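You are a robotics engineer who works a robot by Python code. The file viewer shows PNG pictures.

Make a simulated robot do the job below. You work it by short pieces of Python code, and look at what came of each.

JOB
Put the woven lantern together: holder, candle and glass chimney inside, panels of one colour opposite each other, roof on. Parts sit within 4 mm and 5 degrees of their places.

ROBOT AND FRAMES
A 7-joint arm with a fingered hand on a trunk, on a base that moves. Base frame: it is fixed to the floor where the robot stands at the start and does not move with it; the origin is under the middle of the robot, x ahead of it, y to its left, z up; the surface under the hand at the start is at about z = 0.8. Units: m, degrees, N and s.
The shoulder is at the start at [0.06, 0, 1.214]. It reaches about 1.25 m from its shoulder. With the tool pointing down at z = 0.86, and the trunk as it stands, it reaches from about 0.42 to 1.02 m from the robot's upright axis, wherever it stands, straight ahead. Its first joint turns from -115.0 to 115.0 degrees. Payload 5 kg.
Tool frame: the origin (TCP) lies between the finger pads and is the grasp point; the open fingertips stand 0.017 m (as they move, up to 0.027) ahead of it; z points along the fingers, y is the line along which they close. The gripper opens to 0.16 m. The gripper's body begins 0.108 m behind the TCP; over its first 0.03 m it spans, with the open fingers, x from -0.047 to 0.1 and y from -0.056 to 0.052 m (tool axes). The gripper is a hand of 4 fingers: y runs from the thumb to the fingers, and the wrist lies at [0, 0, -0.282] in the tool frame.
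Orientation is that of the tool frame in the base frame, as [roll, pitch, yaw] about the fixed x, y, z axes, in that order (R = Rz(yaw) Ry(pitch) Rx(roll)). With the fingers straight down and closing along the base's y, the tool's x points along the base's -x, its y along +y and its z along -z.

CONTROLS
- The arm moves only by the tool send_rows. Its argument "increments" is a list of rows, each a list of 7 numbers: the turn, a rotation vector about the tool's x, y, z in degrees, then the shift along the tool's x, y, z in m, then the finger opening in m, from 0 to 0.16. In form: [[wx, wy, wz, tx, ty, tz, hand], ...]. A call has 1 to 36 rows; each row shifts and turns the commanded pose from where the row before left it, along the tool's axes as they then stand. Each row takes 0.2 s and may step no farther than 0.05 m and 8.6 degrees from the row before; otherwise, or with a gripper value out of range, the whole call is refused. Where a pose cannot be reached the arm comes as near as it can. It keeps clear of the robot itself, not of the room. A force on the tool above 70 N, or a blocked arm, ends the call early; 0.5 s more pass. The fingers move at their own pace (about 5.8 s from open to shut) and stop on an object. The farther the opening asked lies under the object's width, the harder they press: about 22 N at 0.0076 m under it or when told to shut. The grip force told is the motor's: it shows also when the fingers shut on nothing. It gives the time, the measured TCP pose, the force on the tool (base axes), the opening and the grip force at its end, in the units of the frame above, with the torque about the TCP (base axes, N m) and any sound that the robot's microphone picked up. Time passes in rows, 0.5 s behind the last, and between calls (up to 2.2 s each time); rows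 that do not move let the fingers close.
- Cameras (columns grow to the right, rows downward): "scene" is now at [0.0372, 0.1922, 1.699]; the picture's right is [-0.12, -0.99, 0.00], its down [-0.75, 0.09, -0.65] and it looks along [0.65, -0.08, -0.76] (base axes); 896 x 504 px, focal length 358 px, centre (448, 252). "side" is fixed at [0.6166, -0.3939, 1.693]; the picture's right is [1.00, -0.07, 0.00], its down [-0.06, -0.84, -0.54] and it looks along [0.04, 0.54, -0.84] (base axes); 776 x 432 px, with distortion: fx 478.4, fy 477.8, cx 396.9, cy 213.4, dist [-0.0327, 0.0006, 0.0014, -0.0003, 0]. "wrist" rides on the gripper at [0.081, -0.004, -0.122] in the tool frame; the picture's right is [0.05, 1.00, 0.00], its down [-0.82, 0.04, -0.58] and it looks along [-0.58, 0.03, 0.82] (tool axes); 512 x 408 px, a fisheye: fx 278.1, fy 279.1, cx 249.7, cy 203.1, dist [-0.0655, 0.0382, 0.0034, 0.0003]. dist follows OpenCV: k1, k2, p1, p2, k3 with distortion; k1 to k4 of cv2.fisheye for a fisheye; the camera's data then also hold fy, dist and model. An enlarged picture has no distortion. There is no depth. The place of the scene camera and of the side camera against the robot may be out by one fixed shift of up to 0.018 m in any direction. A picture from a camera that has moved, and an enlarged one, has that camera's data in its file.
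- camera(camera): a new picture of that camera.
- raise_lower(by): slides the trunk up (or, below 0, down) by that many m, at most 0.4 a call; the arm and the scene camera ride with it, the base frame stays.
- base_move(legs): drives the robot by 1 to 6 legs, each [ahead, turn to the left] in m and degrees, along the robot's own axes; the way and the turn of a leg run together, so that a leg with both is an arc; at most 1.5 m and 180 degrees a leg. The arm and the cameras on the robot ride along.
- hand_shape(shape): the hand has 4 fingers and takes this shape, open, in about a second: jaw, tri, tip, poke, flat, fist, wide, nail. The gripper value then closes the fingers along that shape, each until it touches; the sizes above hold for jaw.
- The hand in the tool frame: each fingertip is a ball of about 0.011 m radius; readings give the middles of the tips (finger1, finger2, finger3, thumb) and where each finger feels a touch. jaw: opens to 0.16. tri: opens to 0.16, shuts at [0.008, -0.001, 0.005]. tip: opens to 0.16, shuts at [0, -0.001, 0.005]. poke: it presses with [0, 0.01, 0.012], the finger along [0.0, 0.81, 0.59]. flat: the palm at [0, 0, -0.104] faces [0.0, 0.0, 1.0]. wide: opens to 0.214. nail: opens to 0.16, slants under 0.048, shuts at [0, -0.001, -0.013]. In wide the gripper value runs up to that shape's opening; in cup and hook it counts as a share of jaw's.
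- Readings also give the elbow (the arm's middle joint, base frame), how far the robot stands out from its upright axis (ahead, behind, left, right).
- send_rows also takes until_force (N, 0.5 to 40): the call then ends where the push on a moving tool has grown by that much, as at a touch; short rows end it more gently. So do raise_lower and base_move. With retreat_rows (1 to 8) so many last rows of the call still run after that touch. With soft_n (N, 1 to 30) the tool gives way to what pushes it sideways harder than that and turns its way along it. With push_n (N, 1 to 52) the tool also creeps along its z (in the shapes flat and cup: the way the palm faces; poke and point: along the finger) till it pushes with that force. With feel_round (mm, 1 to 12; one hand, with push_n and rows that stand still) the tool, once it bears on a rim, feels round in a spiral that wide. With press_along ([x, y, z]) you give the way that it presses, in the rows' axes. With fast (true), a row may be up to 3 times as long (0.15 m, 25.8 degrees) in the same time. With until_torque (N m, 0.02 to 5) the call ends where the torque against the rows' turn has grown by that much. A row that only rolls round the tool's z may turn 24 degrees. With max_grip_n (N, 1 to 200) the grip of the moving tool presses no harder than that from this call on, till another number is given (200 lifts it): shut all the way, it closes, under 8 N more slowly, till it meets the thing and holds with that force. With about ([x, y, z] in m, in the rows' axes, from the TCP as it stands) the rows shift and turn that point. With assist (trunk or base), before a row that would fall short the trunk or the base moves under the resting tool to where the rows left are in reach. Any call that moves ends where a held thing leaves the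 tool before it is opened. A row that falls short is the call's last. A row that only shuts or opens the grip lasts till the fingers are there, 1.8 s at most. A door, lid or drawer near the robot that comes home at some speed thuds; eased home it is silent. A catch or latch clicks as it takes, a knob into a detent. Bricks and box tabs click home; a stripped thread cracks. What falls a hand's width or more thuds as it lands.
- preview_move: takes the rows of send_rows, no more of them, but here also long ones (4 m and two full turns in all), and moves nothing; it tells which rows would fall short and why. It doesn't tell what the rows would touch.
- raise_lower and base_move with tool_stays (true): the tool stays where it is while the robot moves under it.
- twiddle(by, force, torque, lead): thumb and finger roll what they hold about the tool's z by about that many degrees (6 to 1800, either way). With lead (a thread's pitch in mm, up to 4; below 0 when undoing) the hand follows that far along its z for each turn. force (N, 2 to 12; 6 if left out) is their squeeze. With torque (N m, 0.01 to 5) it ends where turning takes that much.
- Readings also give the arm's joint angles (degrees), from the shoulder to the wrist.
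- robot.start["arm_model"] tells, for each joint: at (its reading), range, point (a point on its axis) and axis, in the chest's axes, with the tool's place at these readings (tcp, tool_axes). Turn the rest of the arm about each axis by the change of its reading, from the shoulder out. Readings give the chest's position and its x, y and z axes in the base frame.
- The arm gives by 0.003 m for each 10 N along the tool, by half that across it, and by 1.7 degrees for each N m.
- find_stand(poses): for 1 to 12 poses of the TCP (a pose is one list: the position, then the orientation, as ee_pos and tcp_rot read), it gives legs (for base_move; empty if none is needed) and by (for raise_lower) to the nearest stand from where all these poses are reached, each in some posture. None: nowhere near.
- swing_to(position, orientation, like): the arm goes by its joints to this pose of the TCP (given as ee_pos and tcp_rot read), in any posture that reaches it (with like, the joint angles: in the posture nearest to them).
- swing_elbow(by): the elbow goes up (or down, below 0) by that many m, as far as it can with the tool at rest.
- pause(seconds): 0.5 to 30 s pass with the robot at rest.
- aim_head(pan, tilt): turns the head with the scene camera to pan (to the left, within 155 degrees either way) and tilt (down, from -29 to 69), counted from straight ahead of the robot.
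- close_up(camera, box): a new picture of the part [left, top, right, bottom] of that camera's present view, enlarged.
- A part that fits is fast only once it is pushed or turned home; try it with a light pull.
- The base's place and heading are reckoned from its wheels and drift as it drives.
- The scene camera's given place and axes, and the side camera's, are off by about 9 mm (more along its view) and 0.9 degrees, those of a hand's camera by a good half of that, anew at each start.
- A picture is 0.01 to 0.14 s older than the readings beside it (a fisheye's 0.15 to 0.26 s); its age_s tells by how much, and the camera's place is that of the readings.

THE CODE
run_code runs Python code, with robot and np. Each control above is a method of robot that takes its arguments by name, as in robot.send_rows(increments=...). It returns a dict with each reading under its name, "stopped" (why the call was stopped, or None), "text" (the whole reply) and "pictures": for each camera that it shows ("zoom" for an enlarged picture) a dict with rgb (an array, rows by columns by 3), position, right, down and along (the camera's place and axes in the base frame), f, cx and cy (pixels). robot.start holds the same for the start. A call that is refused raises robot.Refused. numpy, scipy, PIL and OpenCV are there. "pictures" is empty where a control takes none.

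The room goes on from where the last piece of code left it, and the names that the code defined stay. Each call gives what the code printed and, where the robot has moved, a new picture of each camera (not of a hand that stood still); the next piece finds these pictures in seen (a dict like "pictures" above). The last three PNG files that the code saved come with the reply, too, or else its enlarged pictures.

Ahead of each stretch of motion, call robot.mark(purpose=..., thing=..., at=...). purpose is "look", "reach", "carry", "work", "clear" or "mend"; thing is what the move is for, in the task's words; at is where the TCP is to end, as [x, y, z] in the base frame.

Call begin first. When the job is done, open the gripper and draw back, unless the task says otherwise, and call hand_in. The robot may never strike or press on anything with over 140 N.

Request:
begin()

```text
The code runs in /workdir/runs/start0.
time: 0.0
ee_pos: [0.5415, 0.3385, 1.1422]
tcp_rot: [179.9, 0.0, -179.9]
contact_force: [0.4, -0.3, 0.1]
wrist_torque: [0.01, 0.01, 0.0]
opening: 0.1602
grip_force: 0.1
shape: jaw
fingertips: [[0.0304, 0.0897, 0.0075], [-0.0001, 0.0897, 0.0068], [-0.0298, 0.0893, 0.0066], [0.0003, -0.0918, 0.0042]]
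joint angles: [-32.9, 18.4, 2.7, 109.6, -1.1, 52.0, -53.9]
elbow: [0.2254, 0.1114, 1.6761]
trunk travel left (down, up): [-0.569, 0.421]
robot x, y, heading: [-0.0009, -0.0006, 0.0]
stands out: [0.609, 0.31, 0.442, 0.35]
chest position: [0.0005, 0.0001, 1.2145]
chest axes: [[1.0, 0.0, -0.0001], [0.0, 1.0, -0.0002], [0.0001, 0.0002, 1.0]]
head pan, tilt: [-6.7, 49.3]
at 0 s; pictures: scene, wrist, side
```

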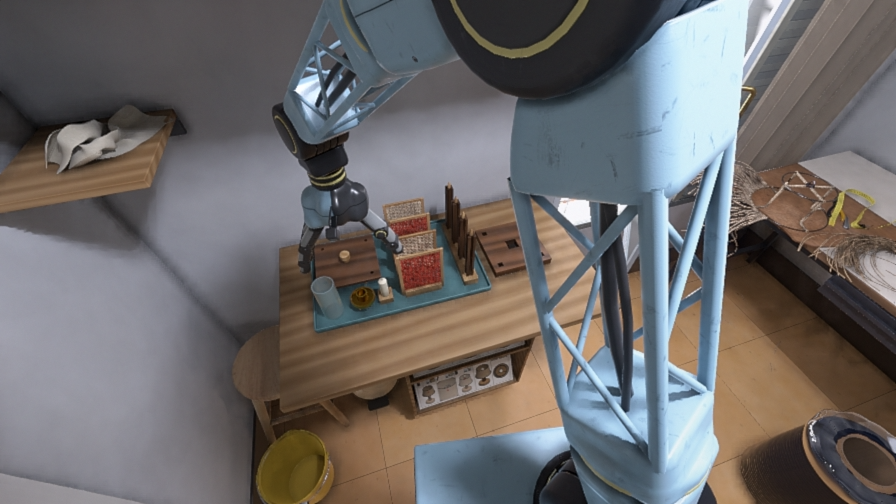

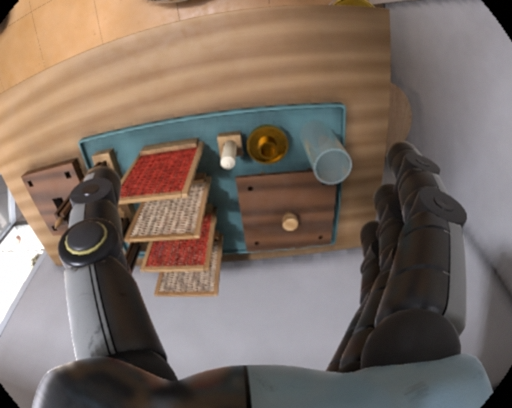

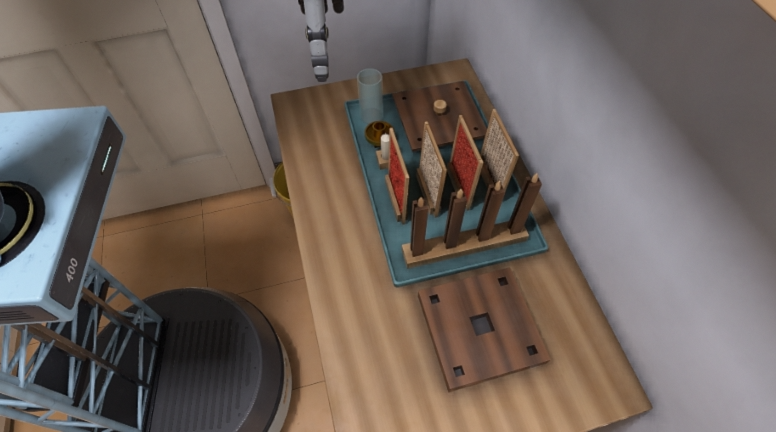

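```python
from PIL import Image
import json
print(robot.start.keys())
for k,v in robot.start.items():
    if k not in('pictures','text'): print(k,v)
for c,p in robot.start['pictures'].items():
    print(c,{k:(v if k!='rgb' else v.shape) for k,v in p.items()})
Z={}
Z['s_base']=robot.close_up(camera='side',box=[400,255,570,400])['pictures']['zoom']
Z['s_posts']=robot.close_up(camera='side',box=[390,160,560,290])['pictures']['zoom']
Z['s_far']=robot.close_up(camera='side',box=[340,60,530,220])['pictures']['zoom']
for c,p in Z.items():
    print(c,{k:(v if k!='rgb' else v.shape) for k,v in p.items()})
```

```text
dict_keys(['stopped', 'text', 'time', 'ee_pos', 'tcp_rot', 'contact_force', 'wrist_torque', 'opening', 'grip_force', 'shape', 'fingertips', 'joint angles', 'elbow', 'trunk travel left (down, up)', 'robot x, y, heading', 'stands out', 'chest position', 'chest axes', 'head pan, tilt', 'pictures', 'arm_model'])
stopped None
time 0.0
ee_pos [0.5415, 0.3385, 1.1422]
tcp_rot [179.9, 0.0, -179.9]
contact_force [0.4, -0.3, 0.1]
wrist_torque [0.01, 0.01, 0.0]
opening 0.1602
grip_force 0.1
shape jaw
fingertips [[0.0304, 0.0897, 0.0075], [-0.0001, 0.0897, 0.0068], [-0.0298, 0.0893, 0.0066], [0.0003, -0.0918, 0.0042]]
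joint angles [-32.9, 18.4, 2.7, 109.6, -1.1, 52.0, -53.9]
elbow [0.2254, 0.1114, 1.6761]
trunk travel left (down, up) [-0.569, 0.421]
robot x, y, heading [-0.0009, -0.0006, 0.0]
stands out [0.609, 0.31, 0.442, 0.35]
chest position [0.0005, 0.0001, 1.2145]
chest axes [[1.0, 0.0, -0.0001], [0.0, 1.0, -0.0002], [0.0001, 0.0002, 1.0]]
head pan, tilt [-6.7, 49.3]
arm_model {'at': [-32.89, 18.44, 2.72, 109.57, -1.07, 52.01, -53.86], 'range': [[-112.0, 112.0], [-18.0, 155.0], [-147.0, 147.0], [2.0, 147.0], [-164.0, 164.0], [-115.0, 115.0], [-172.0, 172.0]], 'point': [[0.0599, -0.0002, -0.0999], [0.0599, -0.0002, 0.0001], [0.0997, 0.0255, 0.1422], [0.2257, 0.1094, 0.46], [0.3416, 0.1929, 0.4033], [0.541, 0.3386, 0.2105], [0.541, 0.3387, 0.1405]], 'axis': [[0.0001, 0.0002, -1.0], [-0.543, 0.8397, 0.0001], [0.2655, 0.1716, 0.9487], [-0.5802, 0.8143, 0.0151], [0.6365, 0.465, -0.6153], [-0.5896, 0.8077, 0.0004], [0.0, 0.0005, -1.0]], 'slides': [False, False, False, False, False, False, False], 'tcp': [0.541, 0.3388, -0.0712], 'tool_axes': [[-1.0, 0.0001, 0.0], [0.0001, 1.0, 0.0005], [0.0, 0.0005, -1.0]]}
scene {'position': array([0.0372, 0.1922, 1.699 ]), 'right': array([-1.159e-01, -9.933e-01,  2.000e-04]), 'down': array([-0.7526,  0.0877, -0.6527]), 'along': array([ 0.6482, -0.0758, -0.7577]), 'f': 358.4, 'cx': 448.0, 'cy': 252.0, 'age_s': 0.136, 'rgb': (504, 896, 3)}
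wrist {'position': array([0.4604, 0.3359, 1.2657]), 'right': array([-5.310e-02,  9.986e-01, -6.000e-04]), 'down': array([0.8154, 0.0437, 0.5773]), 'along': array([ 0.5765,  0.0302, -0.8166]), 'f': 278.1, 'cx': 249.7, 'cy': 203.1, 'fy': 279.1, 'dist': array([-0.0655,  0.0382,  0.0034,  0.0003]), 'model': 'fisheye', 'age_s': 0.173, 'rgb': (408, 512, 3)}
side {'position': array([ 0.6166, -0.3939,  1.693 ]), 'right': array([ 0.9974, -0.0721,  0.    ]), 'down': array([-0.0607, -0.8398, -0.5396]), 'along': array([ 0.0389,  0.5382, -0.8419]), 'f': 478.4, 'cx': 396.9, 'cy': 213.4, 'fy': 477.8, 'dist': array([-0.0327,  0.0006,  0.0014, -0.0003,  0.    ]), 'model': 'radial', 'age_s': 0.136, 'rgb': (432, 776, 3)}
s_base {'position': array([ 0.6166, -0.3939,  1.693 ]), 'right': array([ 0.9974, -0.0721,  0.    ]), 'down': array([-0.0607, -0.8398, -0.5396]), 'along': array([ 0.0389,  0.5382, -0.8419]), 'f': 1423.2, 'cx': 123.6, 'cy': -124.1, 'age_s': 0.136, 'rgb': (436, 776, 3)}
s_posts {'position': array([ 0.6166, -0.3939,  1.693 ]), 'right': array([ 0.9974, -0.0721,  0.    ]), 'down': array([-0.0607, -0.8398, -0.5396]), 'along': array([ 0.0389,  0.5382, -0.8419]), 'f': 1595.7, 'cx': 126.1, 'cy': 179.3, 'age_s': 0.136, 'rgb': (436, 776, 3)}
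s_far {'position': array([ 0.6166, -0.3939,  1.693 ]), 'right': array([ 0.9974, -0.0721,  0.    ]), 'down': array([-0.0607, -0.8398, -0.5396]), 'along': array([ 0.0389,  0.5382, -0.8419]), 'f': 1292.4, 'cx': 284.1, 'cy': 418.0, 'age_s': 0.136, 'rgb': (436, 776, 3)}
at 0 s; pictures: 002_zoom.png, 003_zoom.png, 004_zoom.png
```

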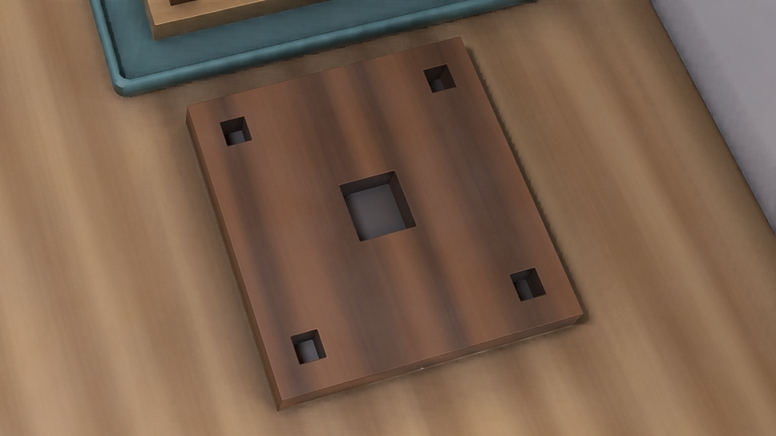

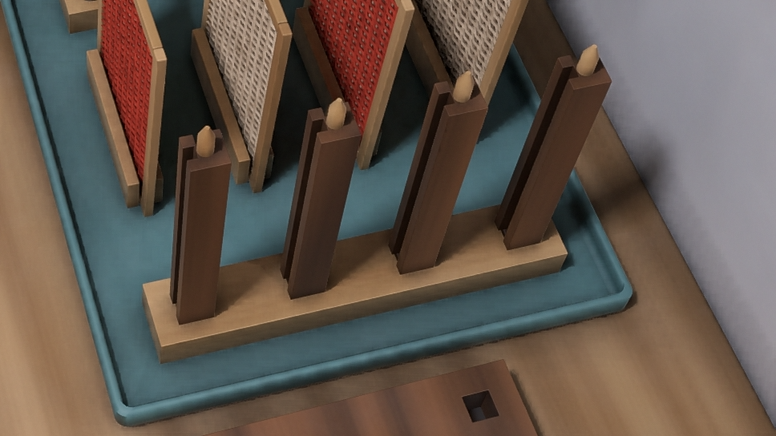

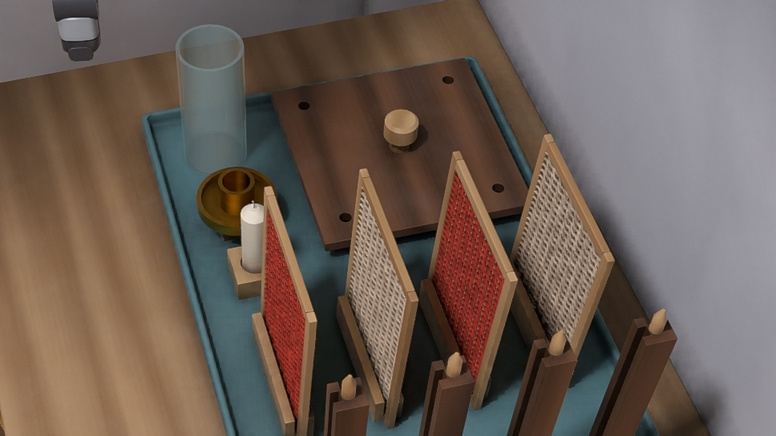

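```python
def cu(cam,box,name=None):
    p=robot.close_up(camera=cam,box=box)['pictures']['zoom']
    if name: Z[name]=p
    return p
cu('side',[405,185,480,227],'s_pt12')
cu('side',[475,168,550,210],'s_pt34')
cu('side',[345,115,425,172],'s_holder')
```

```text
at 0 s; pictures: 005_zoom.png, 006_zoom.png, 007_zoom.png
```

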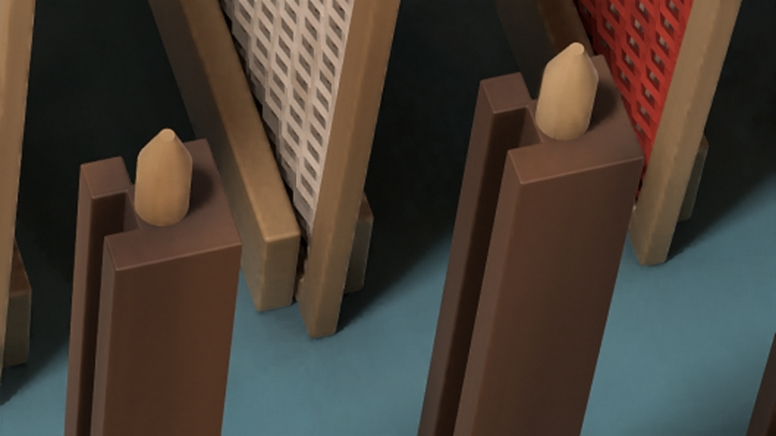

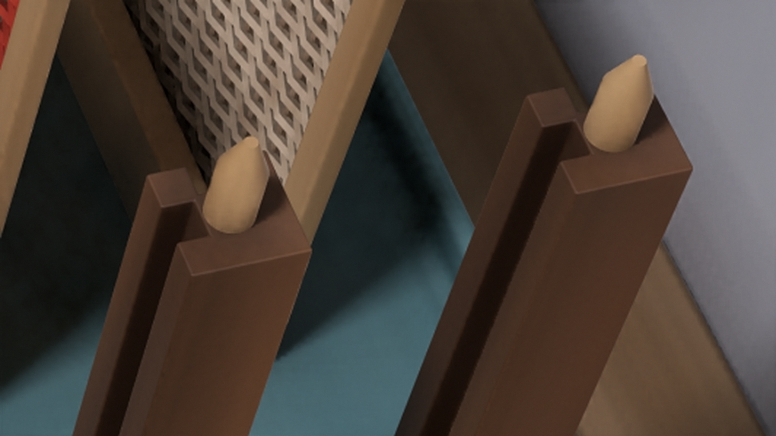

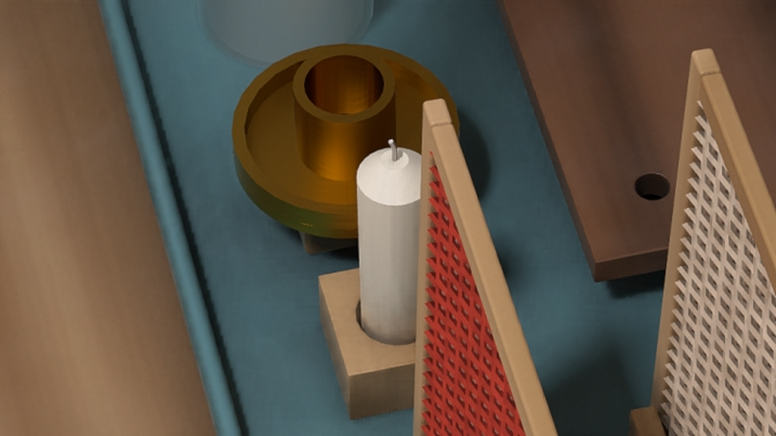

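```python
cu('scene',[420,175,570,295],'c_posts')
cu('scene',[300,262,410,324],'c_holder')
cu('scene',[370,190,470,300],'c_panels')
```

```text
at 0 s; pictures: 008_zoom.png, 009_zoom.png, 010_zoom.png
```

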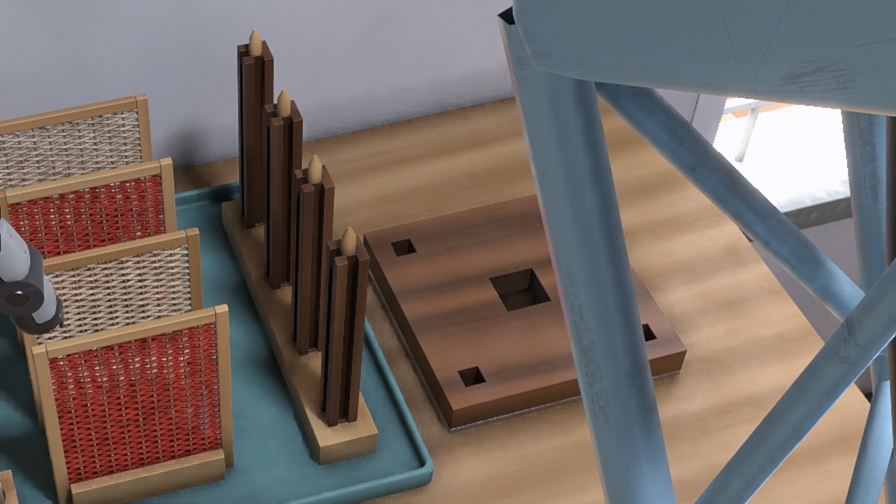

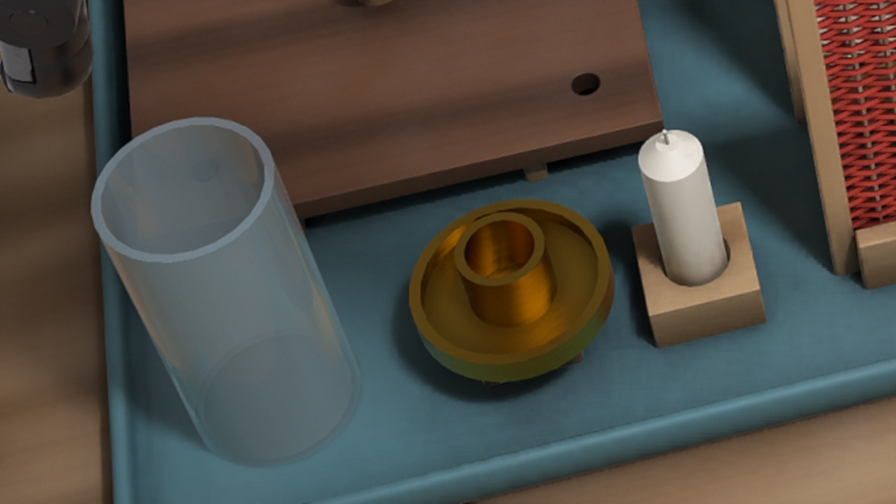

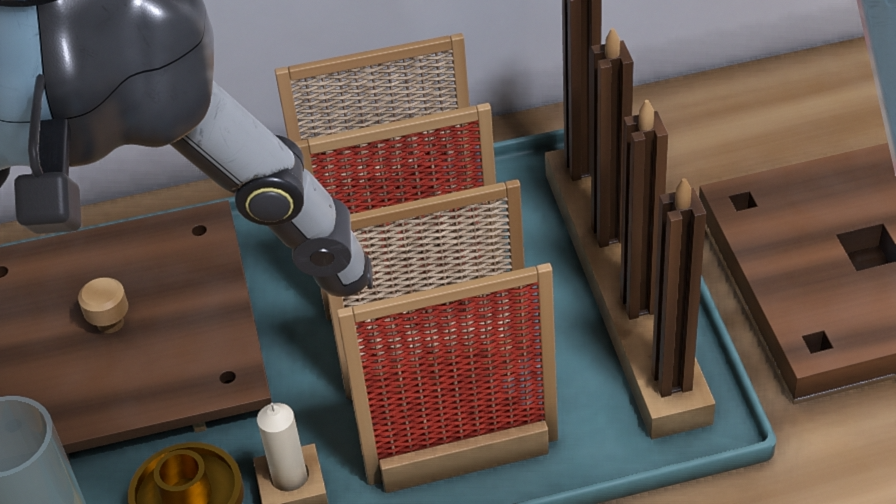

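```python
cu('wrist',[205,105,365,195],'w_holder')
cu('wrist',[110,130,240,300],'w_panels')
cu('wrist',[225,160,355,260],'w_roof')
```

```text
at 0 s; pictures: 011_zoom.png, 012_zoom.png, 013_zoom.png
```

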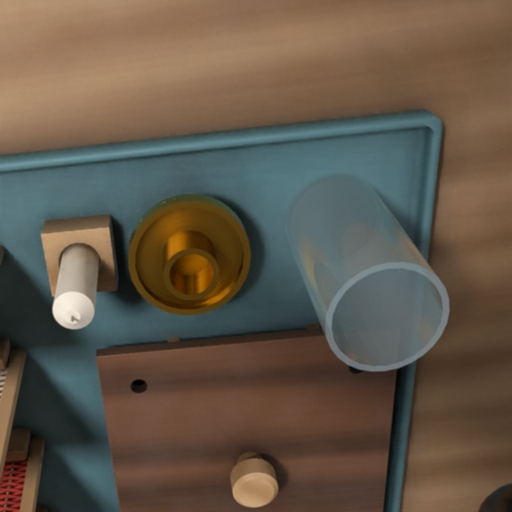

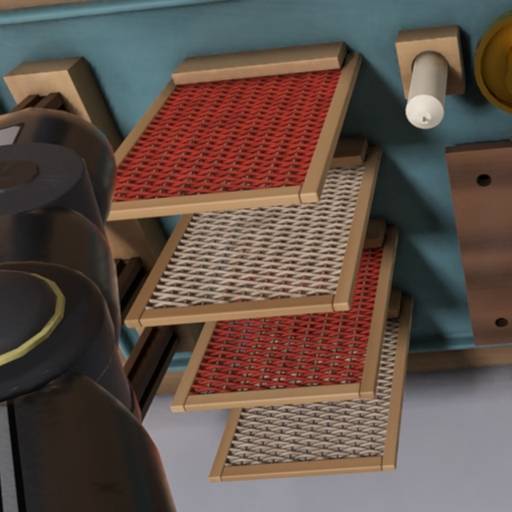

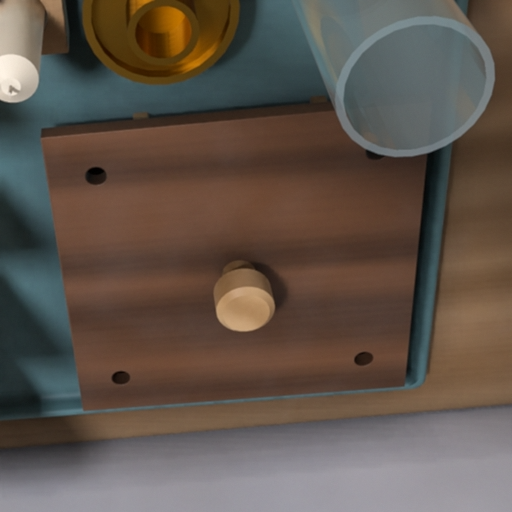

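```python
cu('scene',[405,345,530,418])
cu('scene',[345,280,385,318],'c_holder2')
cu('side',[360,118,400,150],'s_holder2')
```

```text
at 0 s; pictures: 014_zoom.png, 015_zoom.png, 016_zoom.png
```

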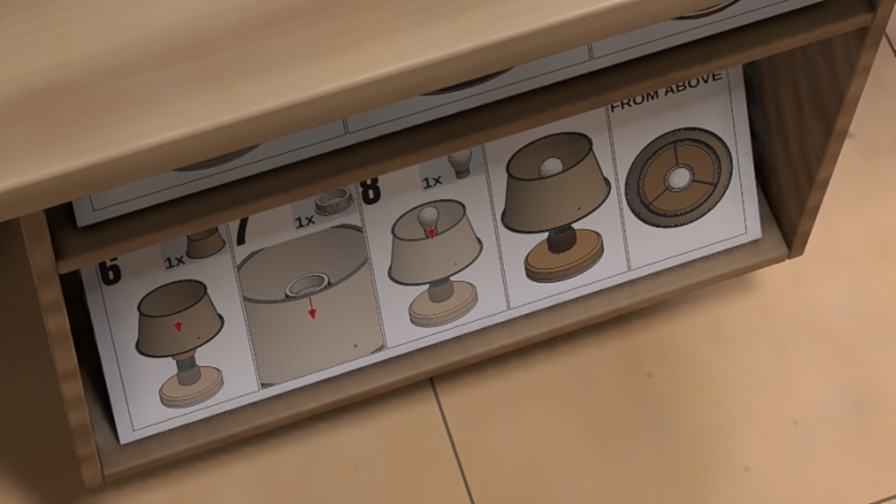

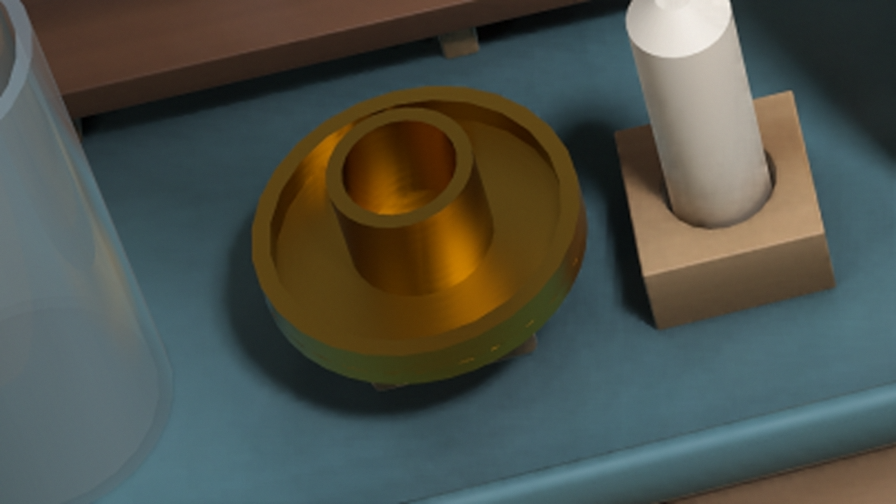

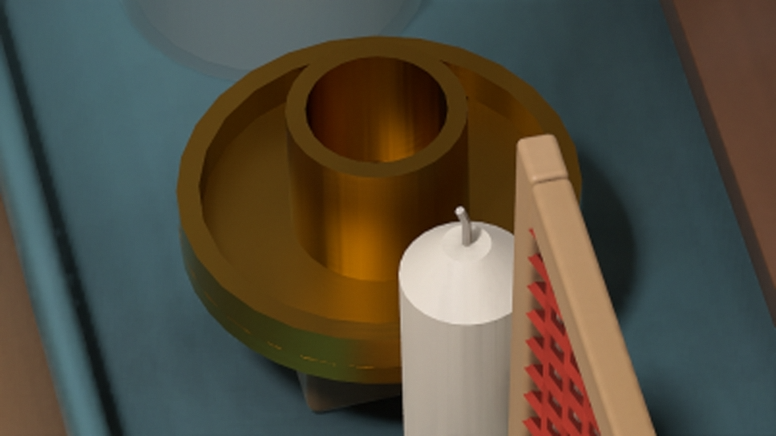

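```python
import cv2
from scipy.spatial.transform import Rotation as Rot
from scipy.optimize import least_squares
np.set_printoptions(precision=4,suppress=True,linewidth=160)
for n in ['w_holder','w_panels','c_posts']:
    print(n,{k:(v if k!='rgb' else v.shape) for k,v in Z[n].items()})
def camR(p):
    M=np.stack([p['right'],p['down'],p['along']],1)
    U,S,Vt=np.linalg.svd(M); return U@Vt
def ray0(p,uv):
    d=camR(p)@np.array([(uv[0]-p['cx'])/p['f'],(uv[1]-p['cy'])/p['f'],1]); return np.array(p['position']),d/np.linalg.norm(d)
def tri_rays(rs):
    A=np.zeros((3,3));b=np.zeros(3)
    for o,d in rs:
        P=np.eye(3)-np.outer(d,d);A+=P;b+=P@o
    X=np.linalg.solve(A,b)
    return X,[np.linalg.norm(np.cross(X-o,d)) for o,d in rs]
obs0={
'base_fl':[('s_base',(460,37)),('c_posts',(364,233))],
'base_nl':[('s_base',(187,105)),('c_posts',(452,411))],
'base_nr':[('s_base',(280,402)),('c_posts',(686,351))],
'ch_fl':[('s_base',(395,170)),('c_posts',(489,277))],
'ch_fr':[('s_base',(416,226)),('c_posts',(532,268))],
'ch_nr':[('s_base',(358,241)),('c_posts',(551,301))],
'ch_nl':[('s_base',(339,185)),('c_posts',(507,311))],
'pin1':[('s_pt12',(167,133)),('c_posts',(349,228))],
'pin2':[('s_pt12',(578,47)),('c_posts',(315,156))],
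'pin3':[('s_pt34',(252,142)),('c_posts',(284,91))],
'pin4':[('s_pt34',(641,60)),('c_posts',(255,30))],
'wick':[('s_holder',(391,141)),('c_holder',(665,131)),('w_holder',(74,316))],
'tube':[('s_holder',(344,85)),('c_holder',(500,248)),('w_holder',(192,274))],
'chim':[('s_far',(210,47)),('c_holder',(184,190)),('w_holder',(387,317))],
'roofh_nr':[('s_holder',(652,186)),('c_holder',(586,84)),('w_roof',(96,175))],
'roofh_fr':[('s_far',(498,188)),('c_panels',(199,231)),('w_roof',(121,377))],
'knob':[('s_far',(401,122)),('c_panels',(102,294)),('w_roof',(245,309))],
'p1r':[('s_far',(311,317)),('c_panels',(545,267))],
'p1l':[('s_far',(269,190)),('c_panels',(345,311)),('w_panels',(309,198))],
'p2r':[('s_far',(412,296)),('c_panels',(513,184)),('w_panels',(133,322))],
'p3r':[('s_far',(512,276)),('c_panels',(484,106)),('w_panels',(179,408))],
'p4r':[('s_far',(608,257)),('c_panels',(457,37)),('w_panels',(215,477))],
'p4l':[('s_far',(548,138)),('c_panels',(282,71)),('w_panels',(389,466))],
}
for k,o in obs0.items():
    X,e=tri_rays([ray0(Z[n],uv) for n,uv in o]); print(k,X,np.array(e)*1000)
```

```text
w_holder {'position': array([0.4604, 0.3359, 1.2657]), 'right': array([-0.0531,  0.9986, -0.0006]), 'down': array([0.8154, 0.0437, 0.5773]), 'along': array([ 0.5765,  0.0302, -0.8166]), 'f': 798.2, 'cx': 136.2, 'cy': 426.6, 'age_s': 0.173, 'rgb': (512, 512, 3)}
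w_panels {'position': array([0.4604, 0.3359, 1.2657]), 'right': array([-0.0531,  0.9986, -0.0006]), 'down': array([0.8154, 0.0437, 0.5773]), 'along': array([ 0.5765,  0.0302, -0.8166]), 'f': 722.2, 'cx': 481.7, 'cy': 216.9, 'age_s': 0.173, 'rgb': (512, 512, 3)}
c_posts {'position': array([0.0372, 0.1922, 1.699 ]), 'right': array([-0.1159, -0.9933,  0.0002]), 'down': array([-0.7526,  0.0877, -0.6527]), 'along': array([ 0.6482, -0.0758, -0.7577]), 'f': 1505.1, 'cx': 250.6, 'cy': 323.4, 'age_s': 0.136, 'rgb': (504, 896, 3)}
base_fl [0.8673 0.0071 0.8339] [5.2184 5.2184]
base_nl [ 0.6818 -0.027   0.8332] [4.0734 4.0734]
base_nr [ 0.7187 -0.2141  0.83  ] [3.3338 3.3338]
ch_fl [ 0.8079 -0.0817  0.8343] [4.9722 4.9722]
ch_fr [ 0.8149 -0.118   0.8325] [4.9461 4.9461]
ch_nr [ 0.778  -0.1244  0.833 ] [4.2267 4.2267]
ch_nl [ 0.7717 -0.0882  0.8335] [4.3688 4.3688]
pin1 [0.6879 0.0568 1.0264] [3.9563 3.9563]
pin2 [0.7568 0.0687 1.026 ] [4.6544 4.6544]
pin3 [0.8255 0.0804 1.0252] [5.383 5.383]
pin4 [0.8943 0.0923 1.0252] [5.7826 5.7826]
wick [0.6425 0.3105 0.9117] [2.5594 7.01   4.8129]
tube [0.6319 0.3712 0.8717] [2.1058 7.2535 6.266 ]
chim [0.6152 0.4547 0.9452] [2.7507 7.1729 5.0215]
roofh_nr [0.723  0.3485 0.8428] [2.8554 7.3934 4.723 ]
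roofh_fr [0.8582 0.3712 0.8426] [4.6126 7.226  2.6235]
knob [0.7772 0.4259 0.8754] [3.4805 6.8545 3.3891]
p1r [0.6714 0.1391 0.9803] [3.8832 3.8832]
p1l [0.6531 0.2598 0.9789] [2.5982 6.873  4.8692]
p2r [0.7455 0.1553 0.9751] [3.8446 6.9678 3.8005]
p3r [0.8175 0.1673 0.9751] [4.511  6.8879 3.2856]
p4r [0.8877 0.179  0.9748] [5.4747 6.2369 2.2653]
p4l [0.865  0.2951 0.9776] [5.6357 6.4918 2.1126]
at 0 s; pictures: none, as the robot has not moved
```

```python
import time,pickle
from PIL import ImageDraw
RAW={c:dict(p) for c,p in robot.start['pictures'].items()}
def raw_proj(cam,n):
    p=RAW[cam]; n=np.atleast_2d(n).astype(float)
    if cam=='scene': return n*p['f']+[p['cx'],p['cy']]
    K=np.array([[p['f'],0,p['cx']],[0,p['fy'],p['cy']],[0,0,1]])
    if cam=='side':
        return cv2.projectPoints(np.c_[n,np.ones(len(n))],np.zeros(3),np.zeros(3),K,np.array(p['dist']))[0][:,0]
    return cv2.fisheye.distortPoints(n[None],K,np.array(p['dist']))[0]
def raw_unproj(cam,uv):
    p=RAW[cam]; uv=np.atleast_2d(uv).astype(float)
    if cam=='scene': return (uv-[p['cx'],p['cy']])/p['f']
    K=np.array([[p['f'],0,p['cx']],[0,p['fy'],p['cy']],[0,0,1]])
    if cam=='side': return cv2.undistortPoints(uv[:,None],K,np.array(p['dist']))[:,0]
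    return cv2.fisheye.undistortPoints(uv[None],K,np.array(p['dist']))[0]
V={}
LAST=[robot.start]
def mosaic(name,cam,box,zoom=6):
    H,W=RAW[cam]['rgb'].shape[:2]
    box=[max(0,box[0]),max(0,box[1]),min(W,box[2]),min(H,box[3])]
    tw,th={'scene':(896,504),'side':(776,436),'wrist':(512,512)}[cam]; tw/=zoom; th/=zoom
    F=RAW[cam]['f']*zoom
    g=np.array([[x,y] for x in np.linspace(box[0],box[2],5) for y in np.linspace(box[1],box[3],5)])
    n=np.clip(raw_unproj(cam,g),-1.3,1.3); lo=n.min(0); hi=n.max(0)
    size=np.ceil((hi-lo)*F).astype(int); c=-lo*F
    acc=np.zeros((size[1],size[0],3),np.float32); wt=np.zeros((size[1],size[0]),np.float32)
    def starts(a,b,t,M):
        if b-a<=t: return [min(max(0,(a+b-t)/2),M-t)]
        k=int(np.ceil((b-a-t)/(t*0.8)))+1; return list(np.linspace(a,b-t,k))
    for x in starts(box[0],box[2],tw,W):
        for y in starts(box[1],box[3],th,H):
            p=robot.close_up(camera=cam,box=[float(x),float(y),float(x+tw),float(y+th)])['pictures']['zoom']
            s=F/p['f']; im=p['rgb'].astype(np.float32); h,w=im.shape[:2]
            M=np.array([[s,0,c[0]-s*(p['cx']-0.5)],[0,s,c[1]-s*(p['cy']-0.5)]])
            wx=np.minimum(np.arange(w),np.arange(w)[::-1]).astype(np.float32); wy=np.minimum(np.arange(h),np.arange(h)[::-1]).astype(np.float32)
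            ww=np.outer(np.clip(wy-2,0,60),np.clip(wx-2,0,60))
            w2=cv2.warpAffine(ww,M,tuple(int(i) for i in size)); acc+=cv2.warpAffine(im,M,tuple(int(i) for i in size),flags=cv2.INTER_CUBIC)*w2[...,None]; wt+=w2
    out=dict(cam=cam,position=np.array(p['position']),right=p['right'],down=p['down'],along=p['along'],f=F,cx=c[0],cy=c[1],
             rgb=np.clip(acc/np.maximum(wt,1e-6)[...,None],0,255).astype(np.uint8),read={k:v for k,v in LAST[0].items() if k not in('pictures','text','arm_model')})
    V[name]=out; return out
t=time.time()
mosaic('S0','side',[335,60,570,400]); print(time.time()-t)
mosaic('C0','scene',[300,175,560,335]); print(time.time()-t)
mosaic('W0','wrist',[100,95,365,305],zoom=4); print(time.time()-t)
for n in ['S0','C0','W0']:
    print(V[n]['rgb'].shape); Image.fromarray(V[n]['rgb']).save(n+'.png')
r=robot.camera(camera='wrist'); print(r.keys()); print(r['text'])
```

```text
11.686048030853271
15.874842882156372
20.141042232513428
(2061, 1422, 3)
(960, 1560, 3)
(1013, 1257, 3)
dict_keys(['stopped', 'text', 'taken', 'pictures'])
taken
at 0 s; pictures: C0.png, W0.png
```

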